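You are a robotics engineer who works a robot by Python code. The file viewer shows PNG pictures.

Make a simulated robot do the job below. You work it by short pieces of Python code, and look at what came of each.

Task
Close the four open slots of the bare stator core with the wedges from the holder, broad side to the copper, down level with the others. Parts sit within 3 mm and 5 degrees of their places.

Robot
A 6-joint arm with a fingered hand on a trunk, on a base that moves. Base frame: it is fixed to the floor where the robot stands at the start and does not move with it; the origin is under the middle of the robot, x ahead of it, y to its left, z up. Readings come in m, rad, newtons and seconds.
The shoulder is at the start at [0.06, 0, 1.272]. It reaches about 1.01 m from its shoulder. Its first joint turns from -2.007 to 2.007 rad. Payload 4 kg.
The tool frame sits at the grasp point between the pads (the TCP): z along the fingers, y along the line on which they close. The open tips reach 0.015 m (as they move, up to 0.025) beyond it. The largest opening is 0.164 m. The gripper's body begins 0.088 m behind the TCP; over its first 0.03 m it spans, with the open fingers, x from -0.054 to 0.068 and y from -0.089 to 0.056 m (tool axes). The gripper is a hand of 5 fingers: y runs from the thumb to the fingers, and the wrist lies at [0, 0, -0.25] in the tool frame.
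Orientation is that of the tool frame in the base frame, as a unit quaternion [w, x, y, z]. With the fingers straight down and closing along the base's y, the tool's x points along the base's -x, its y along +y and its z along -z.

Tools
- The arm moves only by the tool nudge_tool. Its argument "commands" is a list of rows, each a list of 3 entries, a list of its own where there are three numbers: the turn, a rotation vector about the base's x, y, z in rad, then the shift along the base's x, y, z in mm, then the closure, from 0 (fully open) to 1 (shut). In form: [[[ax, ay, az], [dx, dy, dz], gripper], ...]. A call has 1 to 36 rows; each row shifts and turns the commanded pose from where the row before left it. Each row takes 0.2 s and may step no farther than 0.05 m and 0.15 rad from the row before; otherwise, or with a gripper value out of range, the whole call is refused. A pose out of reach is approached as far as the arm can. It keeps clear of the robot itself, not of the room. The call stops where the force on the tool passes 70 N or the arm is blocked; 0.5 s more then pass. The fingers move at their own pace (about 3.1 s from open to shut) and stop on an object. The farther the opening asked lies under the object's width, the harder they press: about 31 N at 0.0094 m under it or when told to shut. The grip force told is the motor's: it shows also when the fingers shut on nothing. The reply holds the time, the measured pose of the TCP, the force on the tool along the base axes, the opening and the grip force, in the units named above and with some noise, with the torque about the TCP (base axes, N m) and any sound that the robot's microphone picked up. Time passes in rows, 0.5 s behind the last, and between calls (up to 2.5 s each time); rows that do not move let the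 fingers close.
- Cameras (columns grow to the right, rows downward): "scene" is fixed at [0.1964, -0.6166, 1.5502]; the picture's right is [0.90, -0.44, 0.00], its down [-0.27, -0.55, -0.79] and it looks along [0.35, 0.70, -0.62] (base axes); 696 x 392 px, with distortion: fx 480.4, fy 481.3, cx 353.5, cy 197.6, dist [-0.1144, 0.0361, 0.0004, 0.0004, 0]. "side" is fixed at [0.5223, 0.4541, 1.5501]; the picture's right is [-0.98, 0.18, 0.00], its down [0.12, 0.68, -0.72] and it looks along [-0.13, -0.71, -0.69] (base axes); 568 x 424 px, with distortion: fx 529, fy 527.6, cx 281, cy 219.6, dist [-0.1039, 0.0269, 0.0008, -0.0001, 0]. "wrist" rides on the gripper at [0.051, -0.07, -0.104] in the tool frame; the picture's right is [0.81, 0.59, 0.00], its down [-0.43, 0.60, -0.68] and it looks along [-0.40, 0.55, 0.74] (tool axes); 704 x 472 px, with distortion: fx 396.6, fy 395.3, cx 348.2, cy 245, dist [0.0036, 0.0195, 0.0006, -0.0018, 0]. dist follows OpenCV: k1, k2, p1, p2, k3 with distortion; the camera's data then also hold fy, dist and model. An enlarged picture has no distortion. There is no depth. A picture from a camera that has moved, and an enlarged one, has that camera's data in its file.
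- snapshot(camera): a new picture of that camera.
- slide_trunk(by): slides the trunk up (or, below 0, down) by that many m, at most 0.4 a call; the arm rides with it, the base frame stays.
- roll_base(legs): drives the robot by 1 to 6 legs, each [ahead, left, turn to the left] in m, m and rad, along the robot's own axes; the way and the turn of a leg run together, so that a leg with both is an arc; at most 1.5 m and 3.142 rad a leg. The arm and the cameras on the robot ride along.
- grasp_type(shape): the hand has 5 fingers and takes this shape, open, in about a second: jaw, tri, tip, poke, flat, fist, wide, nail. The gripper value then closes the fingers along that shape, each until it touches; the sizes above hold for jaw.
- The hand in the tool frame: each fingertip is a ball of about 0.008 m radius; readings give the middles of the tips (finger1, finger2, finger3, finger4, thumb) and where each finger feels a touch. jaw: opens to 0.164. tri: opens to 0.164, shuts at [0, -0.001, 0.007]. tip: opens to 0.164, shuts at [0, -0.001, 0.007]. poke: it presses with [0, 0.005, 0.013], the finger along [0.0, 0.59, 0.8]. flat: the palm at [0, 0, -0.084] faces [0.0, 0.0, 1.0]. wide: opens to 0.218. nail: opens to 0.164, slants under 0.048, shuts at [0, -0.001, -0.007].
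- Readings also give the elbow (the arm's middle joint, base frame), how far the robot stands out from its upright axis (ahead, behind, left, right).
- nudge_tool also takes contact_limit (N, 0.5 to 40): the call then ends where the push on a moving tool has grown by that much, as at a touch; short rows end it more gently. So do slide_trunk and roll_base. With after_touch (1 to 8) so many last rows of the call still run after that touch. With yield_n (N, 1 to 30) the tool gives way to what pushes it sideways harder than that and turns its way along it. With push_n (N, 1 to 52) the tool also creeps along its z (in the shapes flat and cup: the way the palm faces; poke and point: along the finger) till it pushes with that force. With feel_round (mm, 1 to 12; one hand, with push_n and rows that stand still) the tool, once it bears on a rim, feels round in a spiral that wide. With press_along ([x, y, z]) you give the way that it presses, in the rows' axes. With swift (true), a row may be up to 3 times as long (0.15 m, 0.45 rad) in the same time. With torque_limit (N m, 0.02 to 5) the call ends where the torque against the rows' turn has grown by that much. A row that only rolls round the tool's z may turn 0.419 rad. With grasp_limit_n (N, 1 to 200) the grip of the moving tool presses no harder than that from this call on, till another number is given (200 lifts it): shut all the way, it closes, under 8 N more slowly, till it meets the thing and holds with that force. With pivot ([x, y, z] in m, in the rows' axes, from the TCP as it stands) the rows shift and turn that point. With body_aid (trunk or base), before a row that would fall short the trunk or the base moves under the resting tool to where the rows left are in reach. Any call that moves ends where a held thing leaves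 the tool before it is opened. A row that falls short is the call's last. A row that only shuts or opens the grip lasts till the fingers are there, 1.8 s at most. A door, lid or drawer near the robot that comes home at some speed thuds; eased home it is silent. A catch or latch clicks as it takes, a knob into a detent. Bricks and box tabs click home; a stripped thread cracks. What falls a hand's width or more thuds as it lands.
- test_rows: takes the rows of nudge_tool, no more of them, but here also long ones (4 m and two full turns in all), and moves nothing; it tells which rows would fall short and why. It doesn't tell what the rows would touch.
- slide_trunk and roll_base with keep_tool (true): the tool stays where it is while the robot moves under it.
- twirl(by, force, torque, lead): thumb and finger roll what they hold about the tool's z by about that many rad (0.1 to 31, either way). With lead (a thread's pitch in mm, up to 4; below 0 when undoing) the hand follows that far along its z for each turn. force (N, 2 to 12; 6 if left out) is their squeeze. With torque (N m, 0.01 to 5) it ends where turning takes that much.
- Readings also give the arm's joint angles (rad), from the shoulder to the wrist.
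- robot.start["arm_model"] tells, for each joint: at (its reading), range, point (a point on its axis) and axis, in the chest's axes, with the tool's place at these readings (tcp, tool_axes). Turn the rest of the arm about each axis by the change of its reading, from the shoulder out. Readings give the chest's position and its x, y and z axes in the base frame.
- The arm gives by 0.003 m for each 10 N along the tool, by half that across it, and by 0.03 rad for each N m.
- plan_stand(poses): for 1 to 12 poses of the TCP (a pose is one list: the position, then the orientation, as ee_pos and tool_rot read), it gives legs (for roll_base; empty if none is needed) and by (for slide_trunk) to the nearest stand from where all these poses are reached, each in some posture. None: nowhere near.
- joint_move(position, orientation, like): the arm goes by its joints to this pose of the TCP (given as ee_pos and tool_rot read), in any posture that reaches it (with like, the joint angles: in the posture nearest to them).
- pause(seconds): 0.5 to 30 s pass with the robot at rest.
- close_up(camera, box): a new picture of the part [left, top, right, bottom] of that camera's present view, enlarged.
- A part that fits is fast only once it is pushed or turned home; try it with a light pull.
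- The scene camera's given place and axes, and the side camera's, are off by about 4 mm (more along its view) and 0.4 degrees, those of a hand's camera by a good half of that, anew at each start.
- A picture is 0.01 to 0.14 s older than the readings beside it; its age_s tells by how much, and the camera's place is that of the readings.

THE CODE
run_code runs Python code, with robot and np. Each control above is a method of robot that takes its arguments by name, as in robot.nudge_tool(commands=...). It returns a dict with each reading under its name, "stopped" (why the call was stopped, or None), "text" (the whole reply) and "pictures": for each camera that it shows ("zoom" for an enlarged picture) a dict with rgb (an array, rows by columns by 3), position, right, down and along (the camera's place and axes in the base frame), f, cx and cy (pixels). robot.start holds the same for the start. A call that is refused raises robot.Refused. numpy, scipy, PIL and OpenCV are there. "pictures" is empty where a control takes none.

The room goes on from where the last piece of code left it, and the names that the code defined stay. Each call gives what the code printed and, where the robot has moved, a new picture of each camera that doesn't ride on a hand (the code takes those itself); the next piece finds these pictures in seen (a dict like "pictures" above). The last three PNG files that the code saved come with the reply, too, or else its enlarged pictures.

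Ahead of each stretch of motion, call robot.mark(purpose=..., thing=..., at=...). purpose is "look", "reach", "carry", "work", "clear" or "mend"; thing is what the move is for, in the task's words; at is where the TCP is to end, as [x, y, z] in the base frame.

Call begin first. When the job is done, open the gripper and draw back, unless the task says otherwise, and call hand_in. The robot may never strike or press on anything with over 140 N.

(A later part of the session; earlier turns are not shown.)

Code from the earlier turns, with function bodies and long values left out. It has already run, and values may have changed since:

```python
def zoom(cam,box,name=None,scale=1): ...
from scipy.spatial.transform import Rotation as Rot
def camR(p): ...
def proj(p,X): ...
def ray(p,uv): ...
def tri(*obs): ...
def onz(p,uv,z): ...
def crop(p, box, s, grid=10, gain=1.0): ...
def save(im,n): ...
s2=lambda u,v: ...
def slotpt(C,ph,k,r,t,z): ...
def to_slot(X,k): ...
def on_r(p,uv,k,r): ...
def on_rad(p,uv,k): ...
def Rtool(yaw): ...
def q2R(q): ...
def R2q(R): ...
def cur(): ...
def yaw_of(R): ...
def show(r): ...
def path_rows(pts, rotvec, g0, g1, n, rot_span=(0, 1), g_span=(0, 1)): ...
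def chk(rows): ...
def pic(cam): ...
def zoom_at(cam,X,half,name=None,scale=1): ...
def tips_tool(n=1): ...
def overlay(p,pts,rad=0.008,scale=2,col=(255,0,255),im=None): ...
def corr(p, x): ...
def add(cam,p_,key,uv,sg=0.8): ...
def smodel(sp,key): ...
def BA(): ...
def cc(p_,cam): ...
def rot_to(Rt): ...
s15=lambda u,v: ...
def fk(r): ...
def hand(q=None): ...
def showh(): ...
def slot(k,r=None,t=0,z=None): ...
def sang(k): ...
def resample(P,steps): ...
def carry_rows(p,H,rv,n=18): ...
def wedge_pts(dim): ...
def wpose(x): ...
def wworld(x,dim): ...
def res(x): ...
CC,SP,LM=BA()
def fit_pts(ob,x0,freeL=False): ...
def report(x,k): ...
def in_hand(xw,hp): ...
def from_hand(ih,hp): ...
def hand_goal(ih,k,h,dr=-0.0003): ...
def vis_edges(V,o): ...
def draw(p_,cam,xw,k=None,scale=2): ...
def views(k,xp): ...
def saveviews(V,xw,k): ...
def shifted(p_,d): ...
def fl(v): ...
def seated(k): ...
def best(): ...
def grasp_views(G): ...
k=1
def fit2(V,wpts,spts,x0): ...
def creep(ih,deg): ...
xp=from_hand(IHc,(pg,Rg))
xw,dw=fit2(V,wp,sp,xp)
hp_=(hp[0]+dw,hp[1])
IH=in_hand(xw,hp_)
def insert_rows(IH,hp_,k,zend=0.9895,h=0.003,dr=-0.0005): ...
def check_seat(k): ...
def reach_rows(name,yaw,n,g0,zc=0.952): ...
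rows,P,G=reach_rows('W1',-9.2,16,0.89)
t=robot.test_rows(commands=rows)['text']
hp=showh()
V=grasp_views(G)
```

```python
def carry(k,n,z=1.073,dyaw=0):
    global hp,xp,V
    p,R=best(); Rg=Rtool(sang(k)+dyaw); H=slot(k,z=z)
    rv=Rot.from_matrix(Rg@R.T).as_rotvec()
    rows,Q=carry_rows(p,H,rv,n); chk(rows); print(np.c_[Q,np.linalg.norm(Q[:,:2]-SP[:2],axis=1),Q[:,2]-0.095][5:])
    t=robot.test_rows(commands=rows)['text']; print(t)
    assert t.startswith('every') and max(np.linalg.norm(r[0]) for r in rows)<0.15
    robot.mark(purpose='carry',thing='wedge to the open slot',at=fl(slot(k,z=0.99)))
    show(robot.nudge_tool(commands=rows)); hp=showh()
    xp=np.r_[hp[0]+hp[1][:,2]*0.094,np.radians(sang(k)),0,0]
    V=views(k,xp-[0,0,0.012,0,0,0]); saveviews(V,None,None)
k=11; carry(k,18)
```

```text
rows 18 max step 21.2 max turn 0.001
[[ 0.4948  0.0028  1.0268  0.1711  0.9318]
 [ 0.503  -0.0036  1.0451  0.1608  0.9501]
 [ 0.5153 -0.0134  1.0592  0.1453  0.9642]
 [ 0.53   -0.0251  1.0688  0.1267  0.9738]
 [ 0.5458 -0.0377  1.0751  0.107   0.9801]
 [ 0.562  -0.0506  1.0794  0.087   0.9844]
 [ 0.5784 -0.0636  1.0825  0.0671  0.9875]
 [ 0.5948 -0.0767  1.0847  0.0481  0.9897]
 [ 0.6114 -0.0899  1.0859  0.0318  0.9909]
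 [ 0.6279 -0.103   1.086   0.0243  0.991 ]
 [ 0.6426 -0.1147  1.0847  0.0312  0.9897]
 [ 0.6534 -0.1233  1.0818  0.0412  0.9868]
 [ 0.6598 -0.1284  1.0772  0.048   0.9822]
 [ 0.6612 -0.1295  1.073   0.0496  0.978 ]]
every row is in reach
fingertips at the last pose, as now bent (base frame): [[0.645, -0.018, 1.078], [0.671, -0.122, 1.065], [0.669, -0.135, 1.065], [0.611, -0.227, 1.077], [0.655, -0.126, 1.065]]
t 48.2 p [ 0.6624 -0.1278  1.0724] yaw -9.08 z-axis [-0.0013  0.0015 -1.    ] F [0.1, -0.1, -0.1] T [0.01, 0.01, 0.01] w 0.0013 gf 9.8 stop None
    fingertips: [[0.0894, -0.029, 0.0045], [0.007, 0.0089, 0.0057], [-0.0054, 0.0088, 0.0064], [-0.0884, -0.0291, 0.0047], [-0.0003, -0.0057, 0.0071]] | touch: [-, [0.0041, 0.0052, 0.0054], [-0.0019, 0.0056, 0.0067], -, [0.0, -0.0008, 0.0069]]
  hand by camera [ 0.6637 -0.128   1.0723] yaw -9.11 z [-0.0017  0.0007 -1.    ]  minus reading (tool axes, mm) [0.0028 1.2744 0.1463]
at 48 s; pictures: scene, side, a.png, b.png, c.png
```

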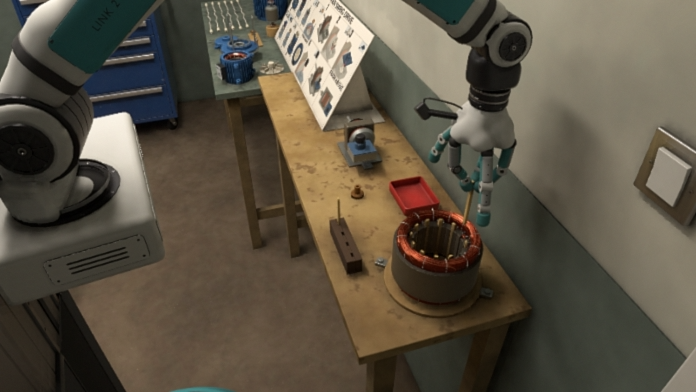

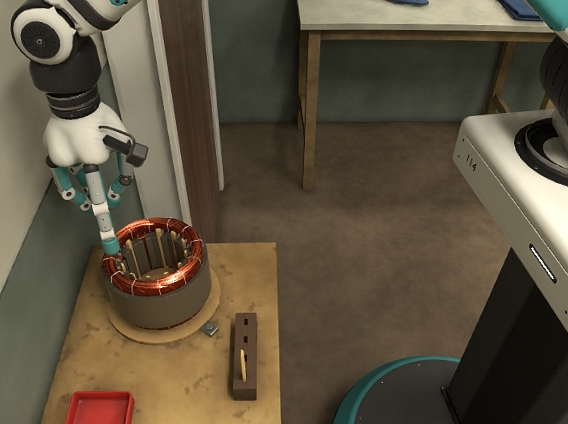

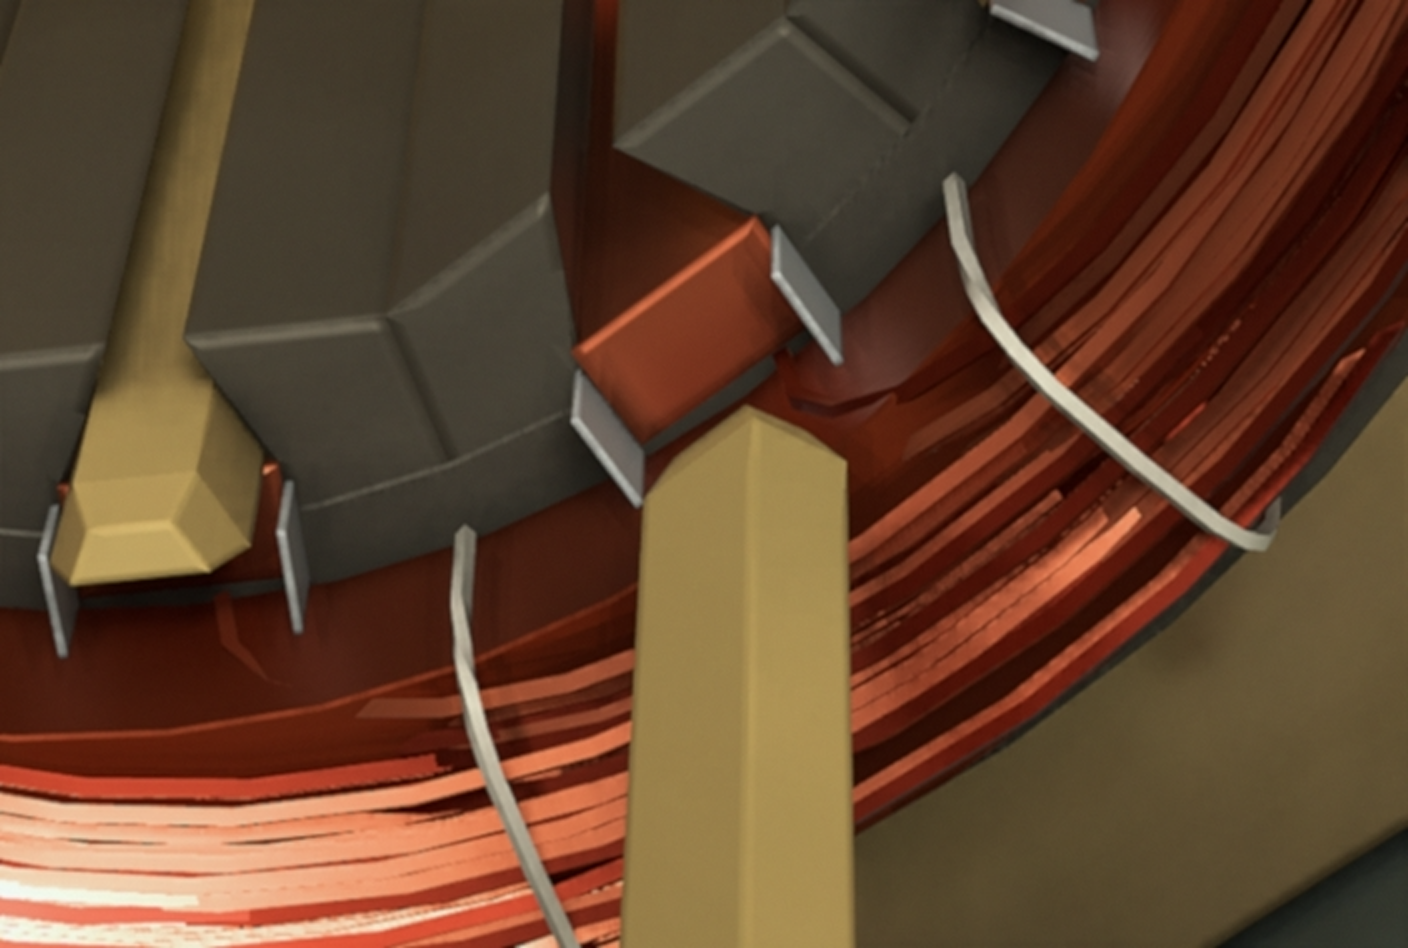

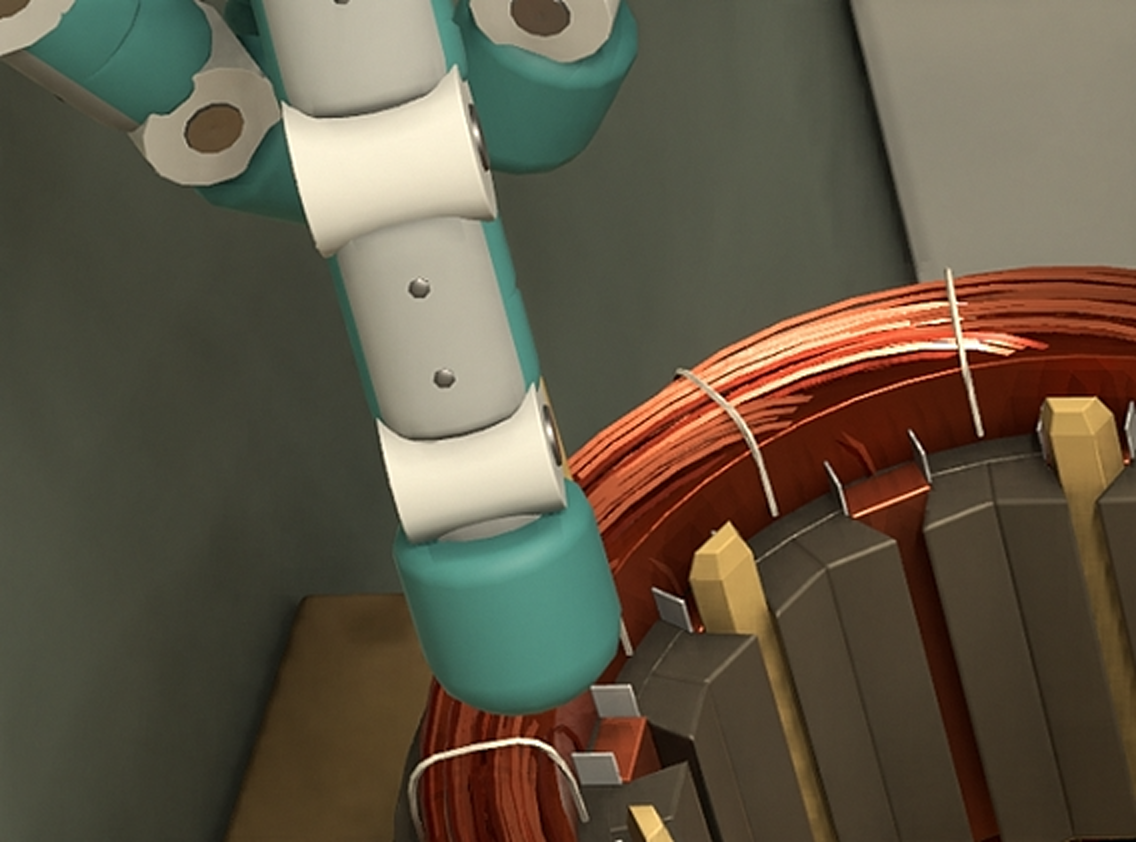

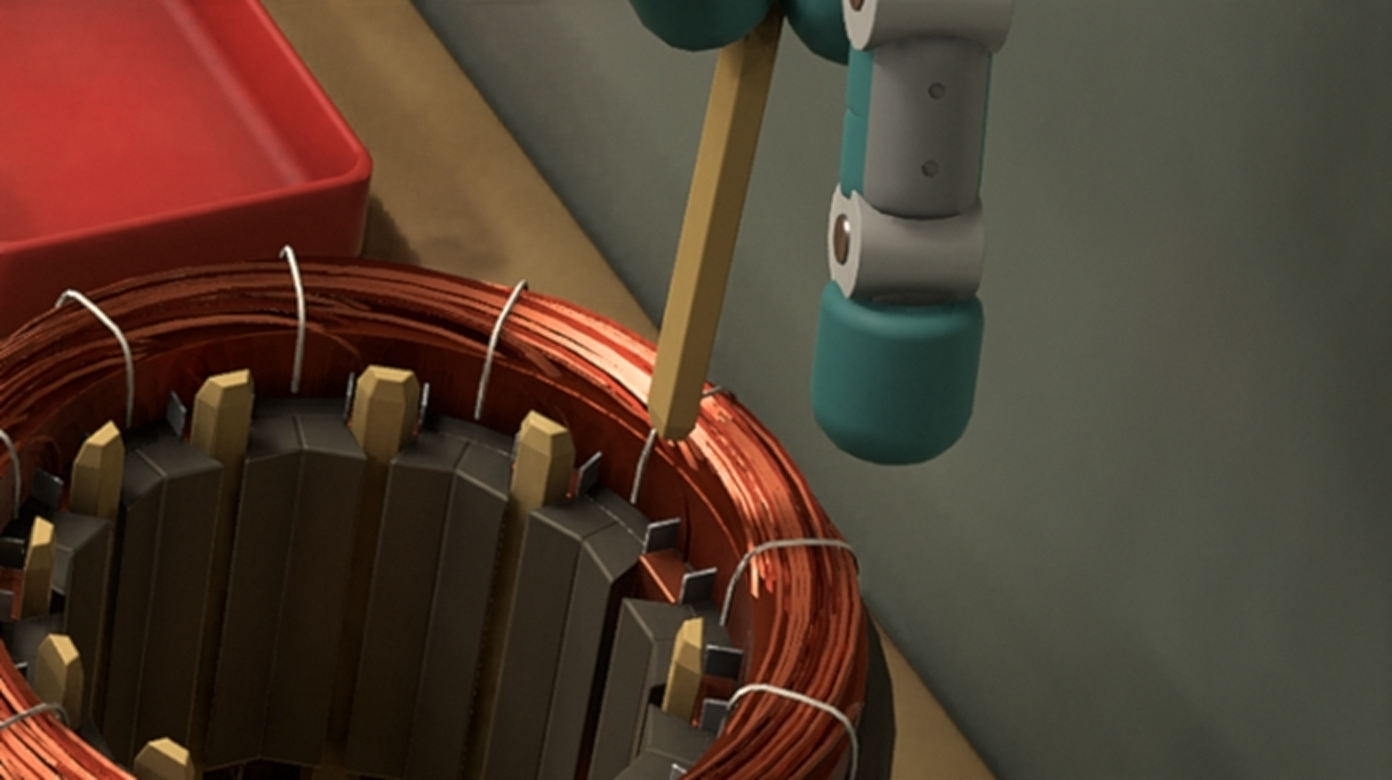

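```python
wp={'wrist':{3:(746,404),7:(754,417),4:(847,463),0:(808,428),2:(671,457),6:(643,497),(6,10):(621,947),(4,8):(856,947),(7,11):(744,947)},
    'side':{(6,10):(542,378),(6,10,1):(570,470)},
    'scene':{7:(649,405),6:(667,429),5:(697,425),2:(670,441),1:(689,438),(7,11):(719,52),(5,9):(777,45)}}
sp={(11,'m',1):(614,148),(11,'m',-1):(549,192),(11,'t',-1):(386,315),(11,'t',1):(787,15),(11,'c',1):(755,214),(11,'c',-1):(572,351),(10,'m',1):(185,337),(10,'m',-1):(104,344),(10,'w',0):(136,552)}
def settle(wp,sp):
    global xw,dw,hp_,IH
    xw,dw=fit2(V,wp,sp,xp); report(xw,k)
    Vs=dict(V); Vs['wrist']=shifted(V['wrist'],dw); saveviews(Vs,xw,k)
    hp_=(hp[0]+dw,hp[1]); IH=in_hand(xw,hp_); print(IH, np.degrees(xw[3:]), hp_[0])
settle(wp,sp)
```

```text
rms 1.00 [ 0.4  0.2 -0.3  0.  -0.2 -0.6 -0.1  0.4  0.4  1.2  0.3  0.6 -0.2 -0.1
  0.3 -0.1  0.4 -0.8 -1.2  0.  -0.7 -0.1  2.6 -2.7  0.3 -2.7  2.9  0.5
 -0.3 -0.  -1.5 -0.4 -0.2 -0.3 -0.8 -0.6  0.2  1.5  1.   0.8  0.3 -0.4
 -1.2 -0.1 -0.9 -0.1  0.3 -1.4  0.7  1. ] wrist shift [-2.1427  1.0841  1.5272]
bottom r,t,z mm [ 1.3   4.22 27.56]  top [  1.32   2.44 124.55]  top over level 110.32  yaw err 2.36
(array([0.0016, 0.0015, 0.096 ]), array([[ 0.0409,  0.999 , -0.0179],
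       [ 0.9992, -0.041 , -0.0016],
       [-0.0023, -0.0178, -0.9998]])) [353.2367  -0.0288   1.0486] [ 0.6615 -0.1269  1.0738]
at 48 s; pictures: a.png, b.png, c.png
```

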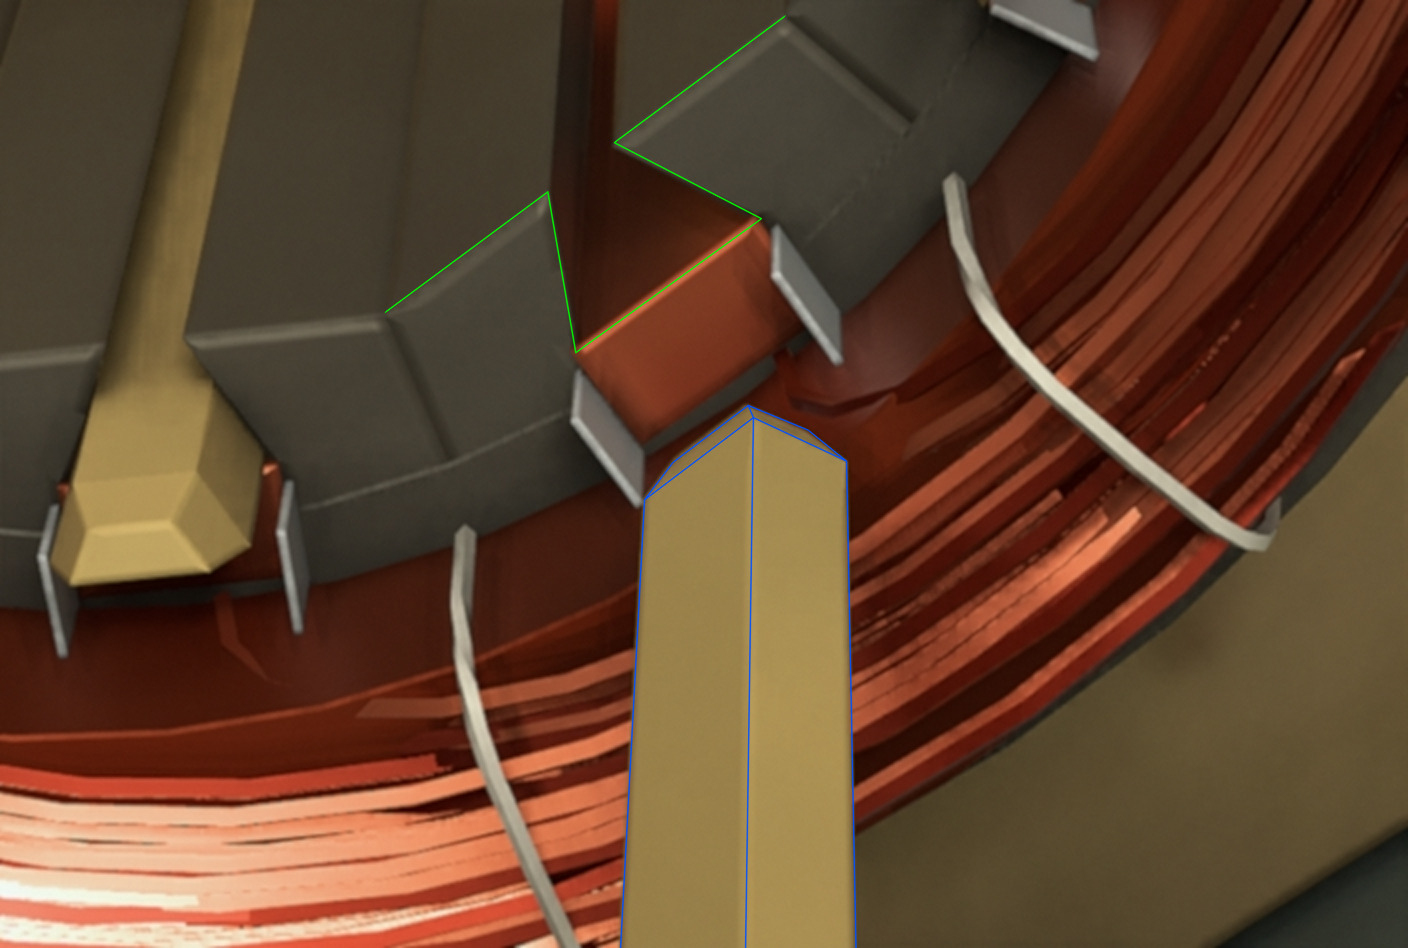

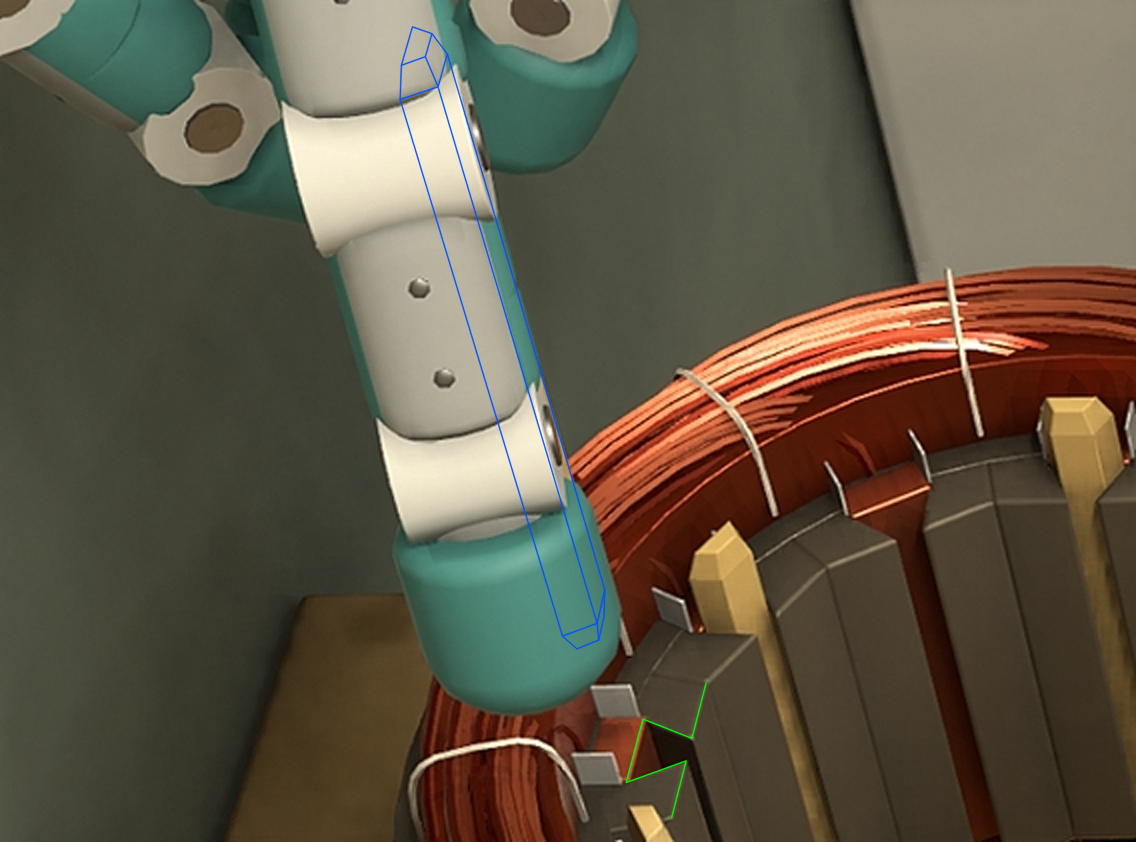

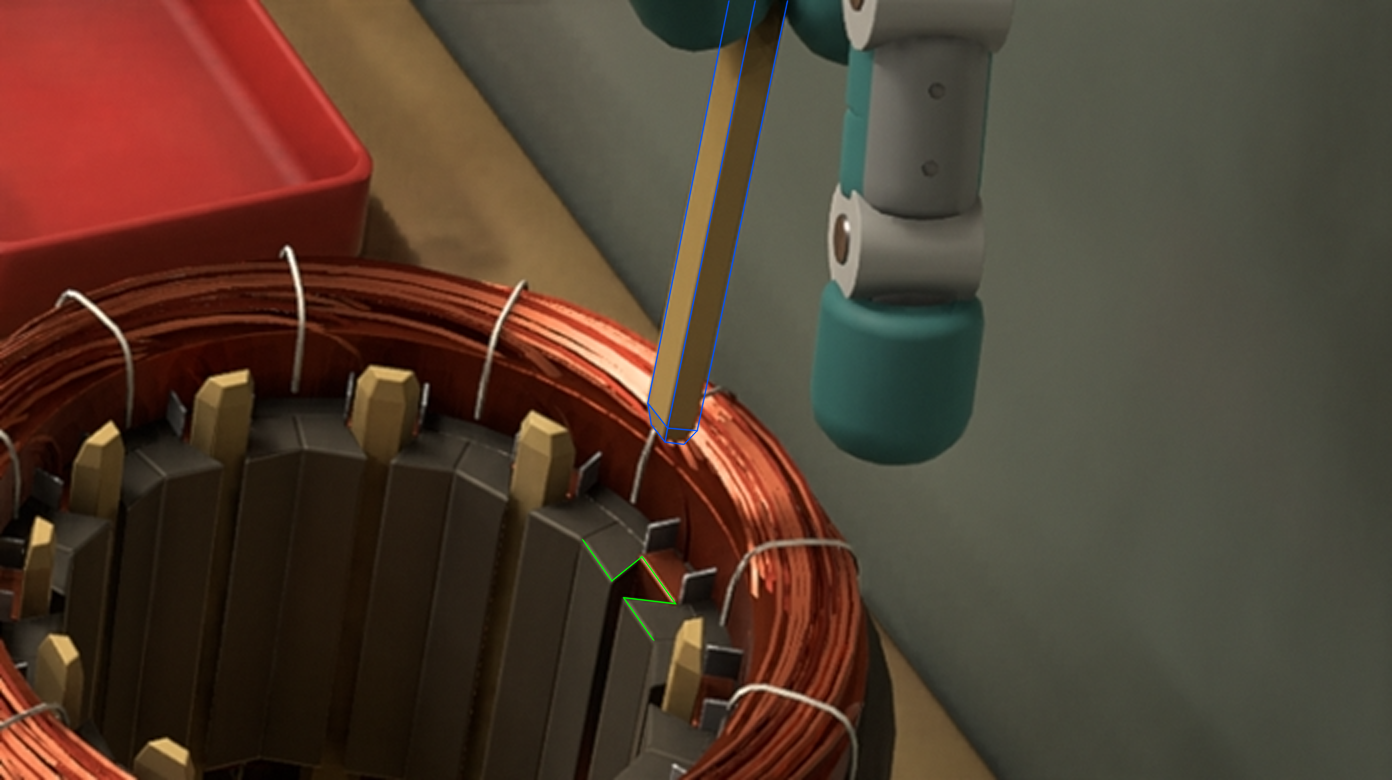

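```python
def lower():
    global hp,xp,V
    pg,Rg=hand_goal(IH,k,0.0035,dr=-0.0004)
    rv=Rot.from_matrix(Rg@hp_[1].T).as_rotvec(); print(pg,np.degrees(rv))
    rows,P=path_rows([hp_[0],np.r_[pg[:2],hp_[0][2]-0.008],pg],rv,1,1,6,rot_span=(0,0.8)); chk(rows)
    robot.mark(purpose='carry',thing='wedge to the open slot',at=fl(pg))
    show(robot.nudge_tool(commands=rows)); hp=showh()
    xp=from_hand(IH,(pg,Rg)); V=views(k,xp); saveviews(V,None,None)
lower()
```

```text
[ 0.6594 -0.129   1.0497] [-1.0346  0.1734 -2.3584]
rows 6 max step 5.4 max turn 0.012
t 49.7 p [ 0.6594 -0.1299  1.0486] yaw -11.61 z-axis [-0.0037 -0.0082 -1.    ] F [-0.4, -0.8, 1.1] T [0.03, 0.01, 0.01] w 0.0012 gf 10.2 stop None
    fingertips: [[0.0894, -0.029, 0.0045], [0.0066, 0.0081, 0.0073], [-0.0054, 0.0088, 0.0064], [-0.0884, -0.0291, 0.0047], [-0.0003, -0.0057, 0.0071]] | touch: [-, [0.0035, 0.0049, 0.006], [-0.0023, 0.0046, 0.0066], -, [0.0001, -0.0014, 0.0066]]
  hand by camera [ 0.6608 -0.1305  1.0487] yaw -11.47 z [-0.0016 -0.0106 -0.9999]  minus reading (tool axes, mm) [-0.265   1.4669 -0.0868]
at 50 s; pictures: scene, side, a.png, b.png, c.png
```

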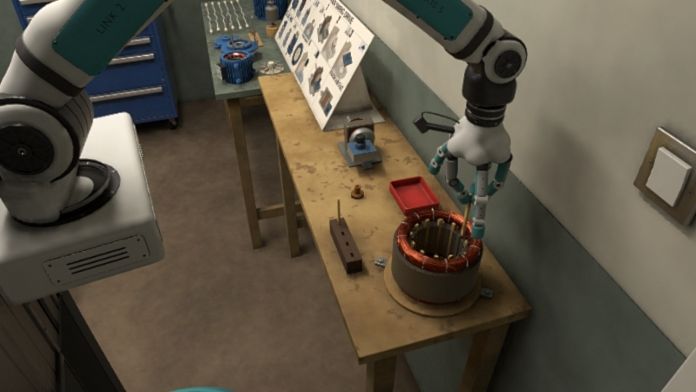

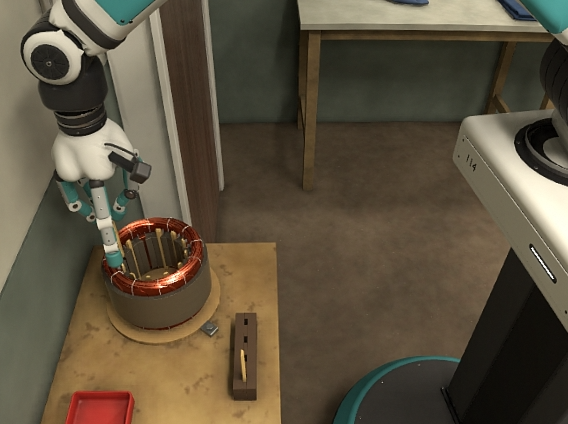

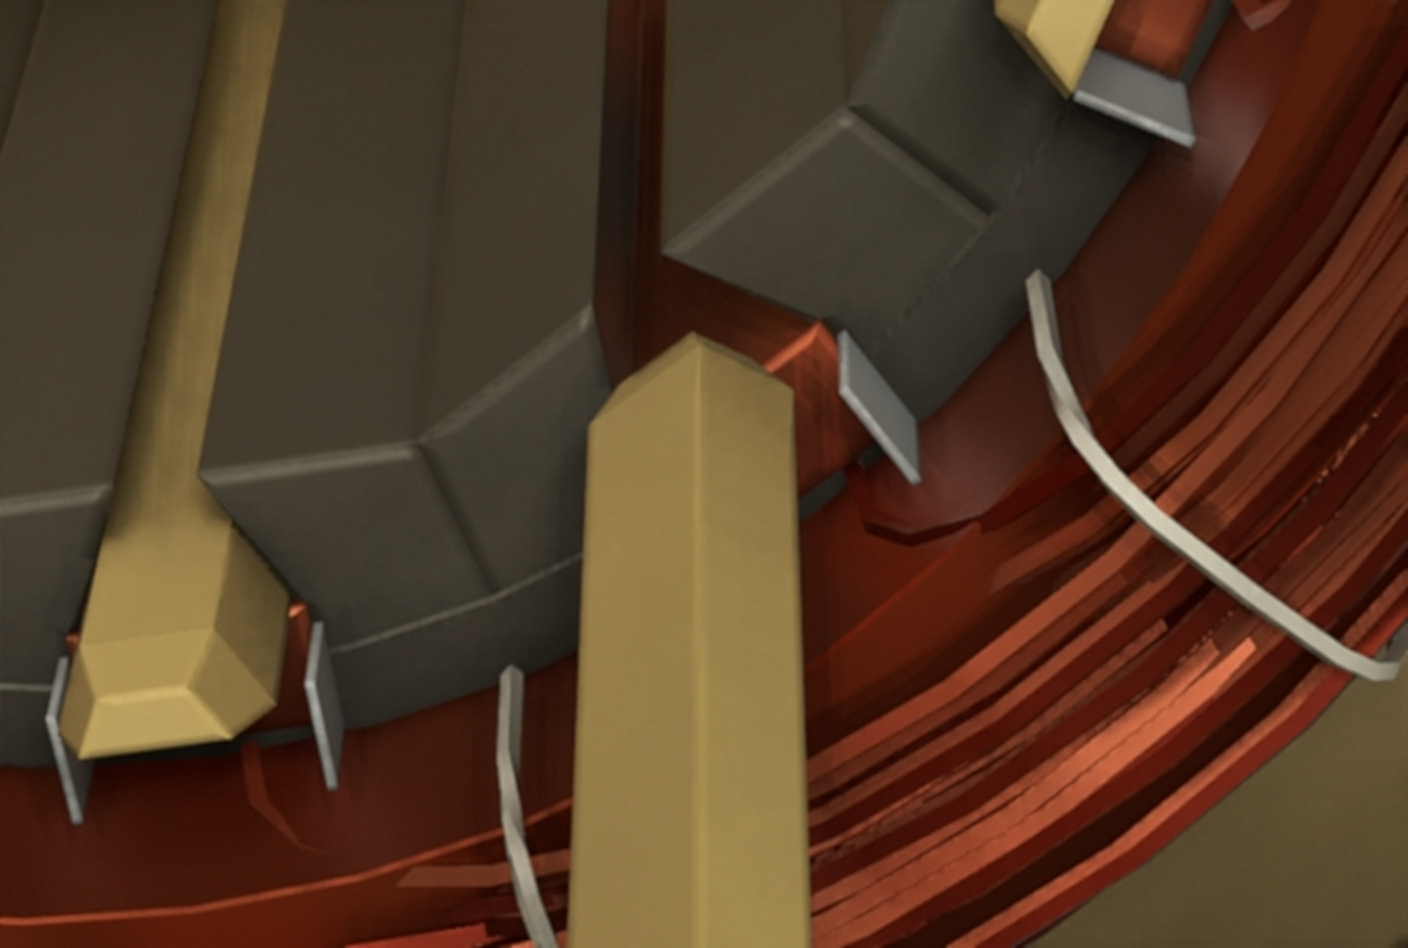

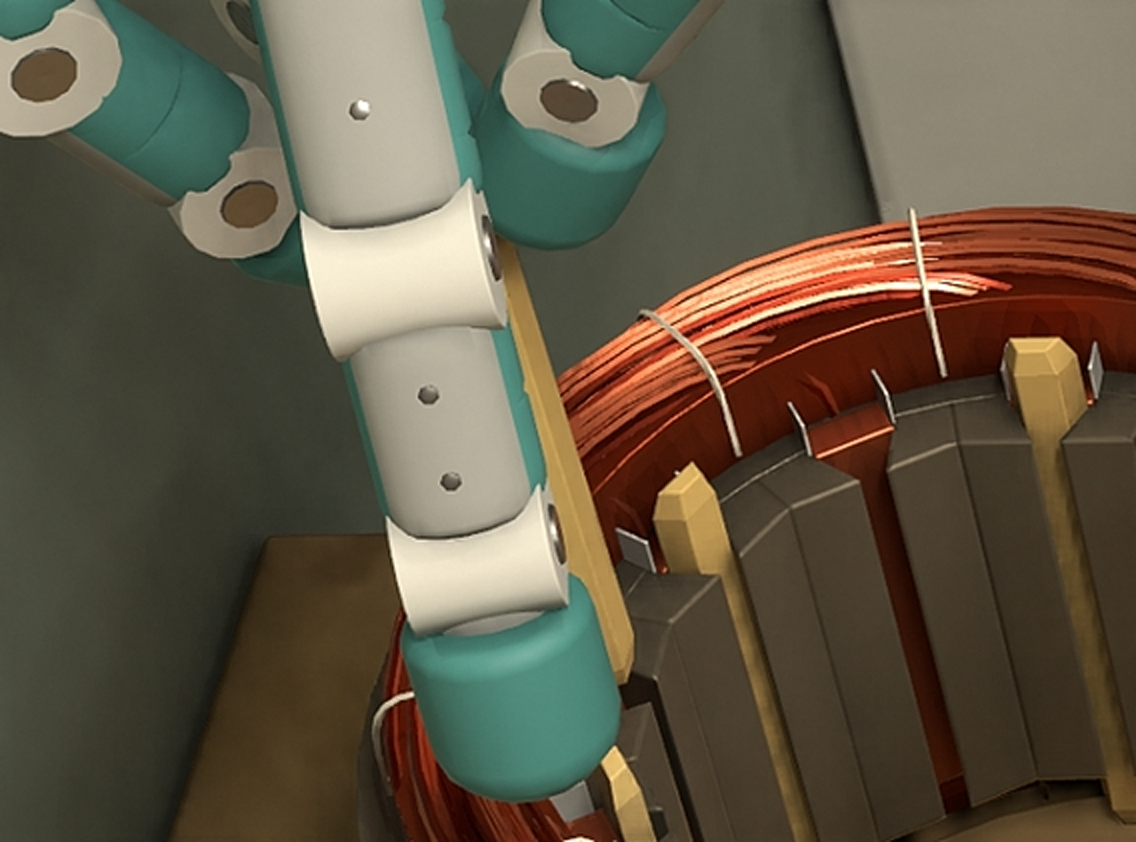

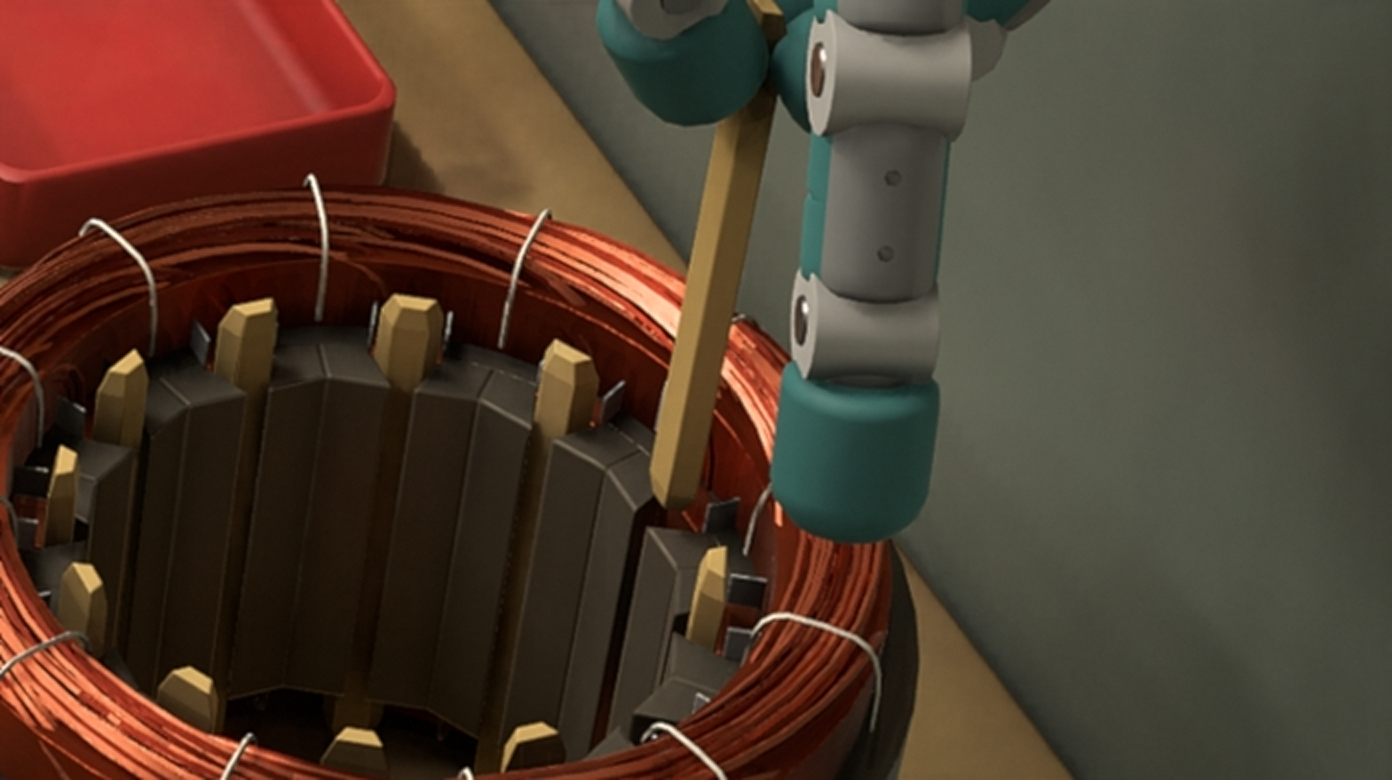

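```python
wp={'wrist':{3:(693,331),7:(698,344),4:(794,390),0:(755,356),2:(617,385),6:(589,425),(6,10):(568,947),(4,8):(811,947),(7,11):(701,947)},
    'side':{(6,10):(517,250),6:(635,636),3:(626,682)},
    'scene':{7:(650,471),6:(667,497),5:(697,493),2:(670,510),1:(689,507),(7,11):(717,125),(5,9):(774,112)}}
sp={(11,'m',1):(663,253),(11,'m',-1):(592,302),(11,'t',-1):(418,441),(11,'t',1):(849,106),(11,'c',1):(822,320),(10,'m',1):(198,471),(10,'m',-1):(112,484),(10,'w',0):(150,720)}
settle(wp,sp)
```

```text
rms 0.88 [ 0.2 -0.1  0.5 -0.2 -0.2 -0.4 -0.2  0.1 -0.   0.6 -0.1 -0.  -0.1  0.2
 -0.4  0.4 -1.3 -1.3 -0.6  0.3  0.1 -0.3  0.3 -0.7  0.   3.1 -2.1 -0.3
 -2.2  2.7  0.4 -0.1  0.1 -0.9 -0.1  0.7 -0.2 -0.4 -0.2  0.1  1.5  1.1
  0.  -0.4 -0.2 -0.8 -0.1  0.7 -1.1  0.7  0.2] wrist shift [-1.6715  1.0121  0.3684]
bottom r,t,z mm [-0.95 -0.45  3.25]  top [ -0.67  -0.46 100.25]  top over level 86.02  yaw err -0.94
(array([0.0009, 0.001 , 0.0956]), array([[ 0.0246,  0.9996, -0.0108],
       [ 0.9997, -0.0245,  0.0034],
       [ 0.0031, -0.0108, -0.9999]])) [-10.064    0.1664   0.0037] [ 0.6591 -0.1294  1.0491]
at 50 s; pictures: a.png, b.png, c.png
```

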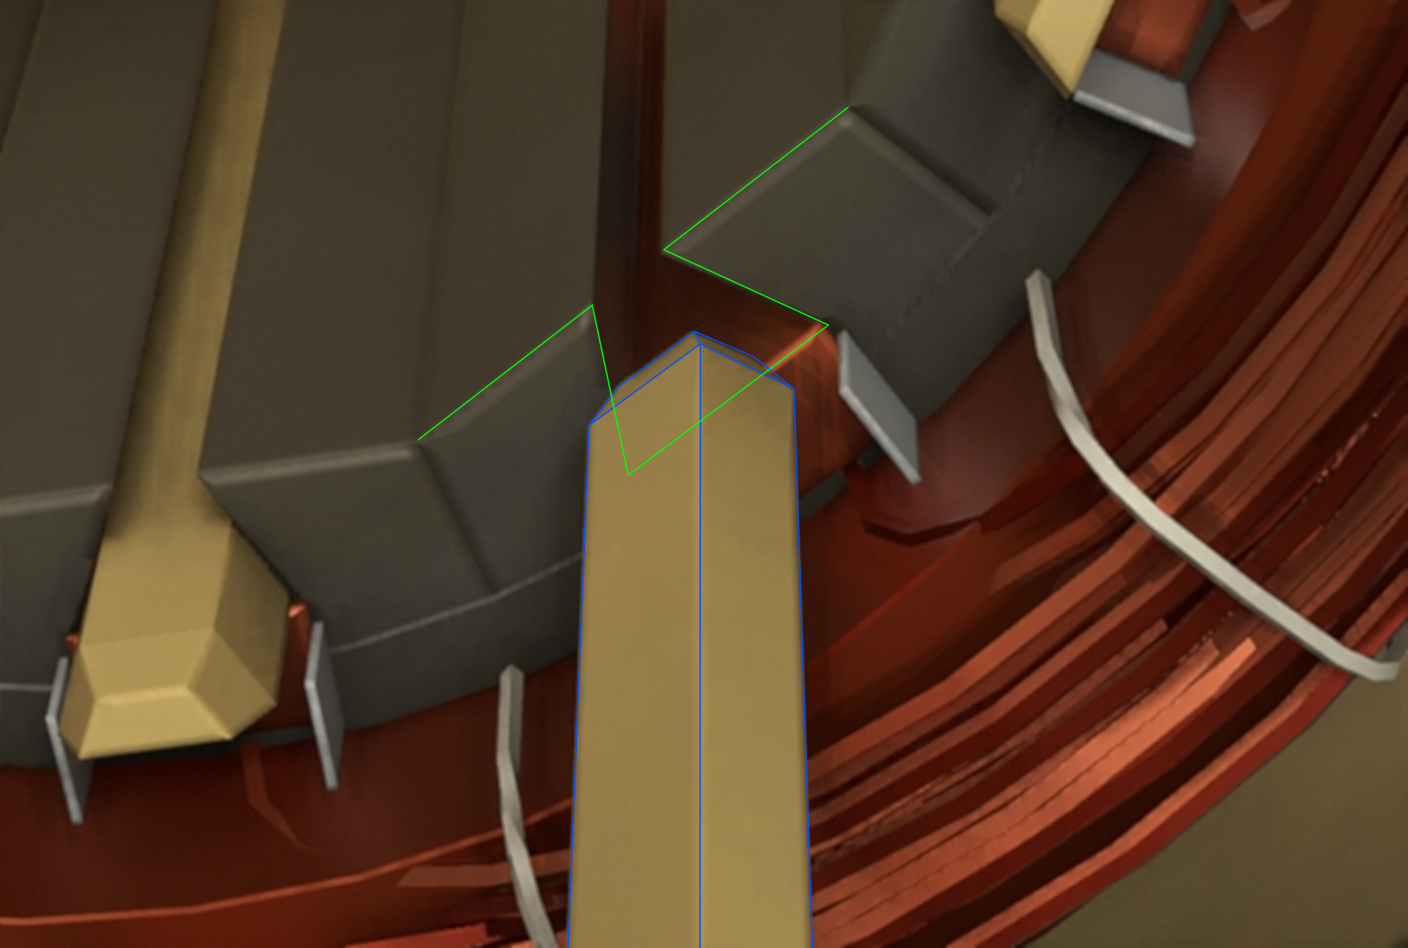

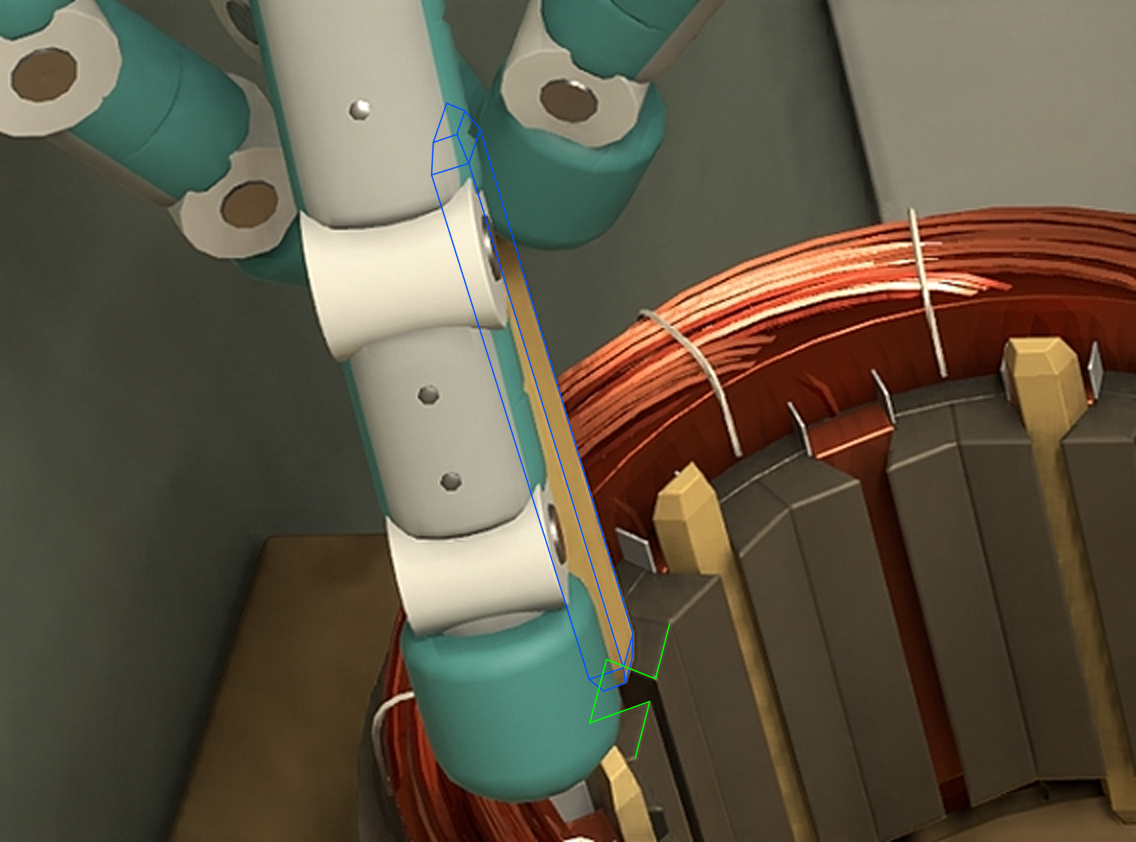

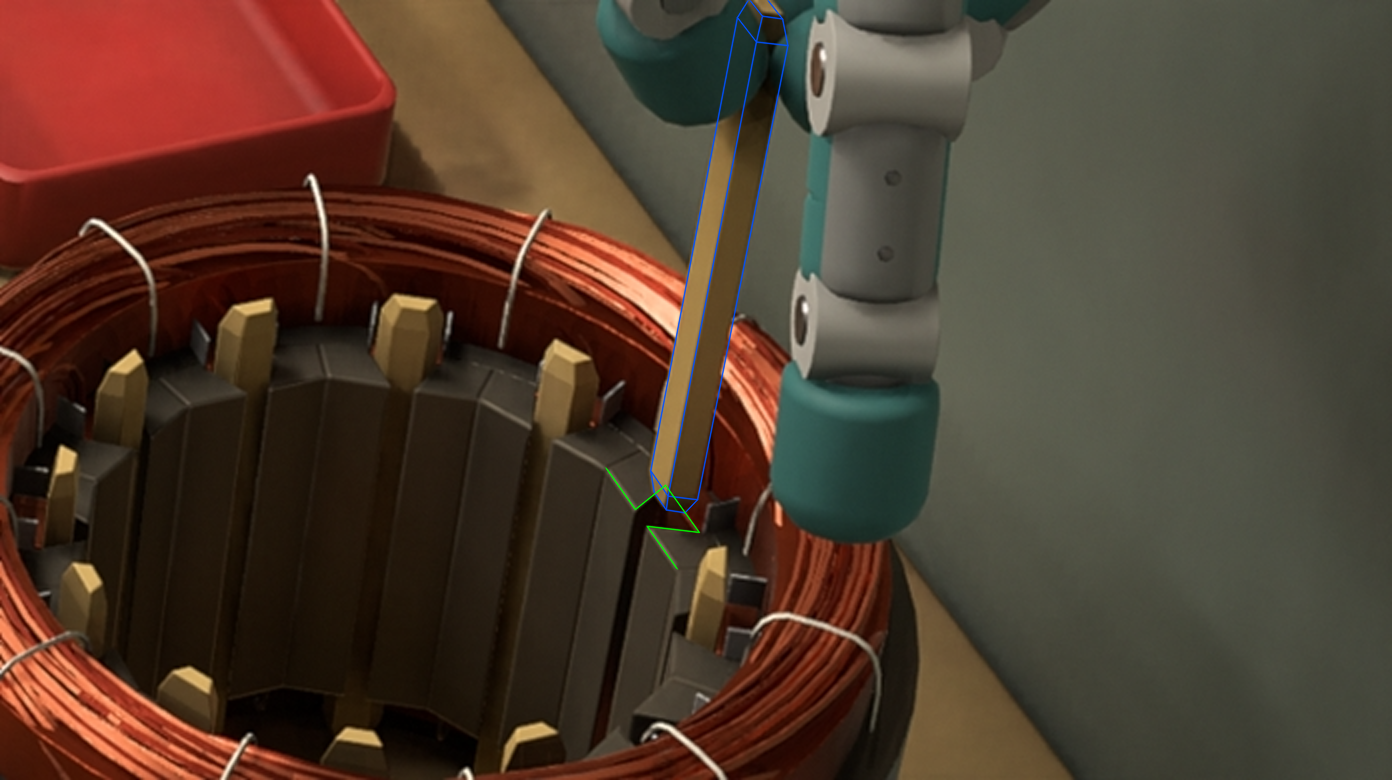

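```python
def insert(zend):
    global hp,V
    rows,E=insert_rows(IH,hp_,k,zend=zend,h=0.0018,dr=-0.0004); chk(rows)
    robot.mark(purpose='carry',thing='wedge into the open slot',at=fl(E))
    show(robot.nudge_tool(commands=rows,contact_limit=4)); hp=showh()
    V=views(k,np.r_[slot(k,z=0.945),0,0,0]); saveviews(V,None,None)
insert(0.9905)
```

```text
correction [ 0.3387  0.3924 -1.451 ] [-0.0314 -0.1634  0.9424]
rows 16 max step 4.6 max turn 0.011
t 53.7 p [ 0.6598 -0.1295  0.9903] yaw -10.55 z-axis [-0.0039 -0.011  -0.9999] F [0.5, -0.9, 0.5] T [0.02, -0.01, -0.03] w 0.0009 gf 6.9 stop None
    fingertips: [[0.0894, -0.029, 0.0045], [0.0062, 0.0079, 0.0053], [-0.0079, 0.0085, 0.0074], [-0.0884, -0.0291, 0.0047], [-0.0003, -0.0057, 0.0071]] | touch: [-, [0.0026, 0.0053, 0.0066], [-0.003, 0.005, 0.0069], -, [0.0001, -0.0013, 0.007]]
  hand by camera [ 0.6601 -0.1307  0.9905] yaw -10.57 z [-0.0019 -0.0107 -0.9999]  minus reading (tool axes, mm) [-1.1513  0.4813 -0.153 ]
at 54 s; pictures: scene, side, a.png, b.png, c.png
```

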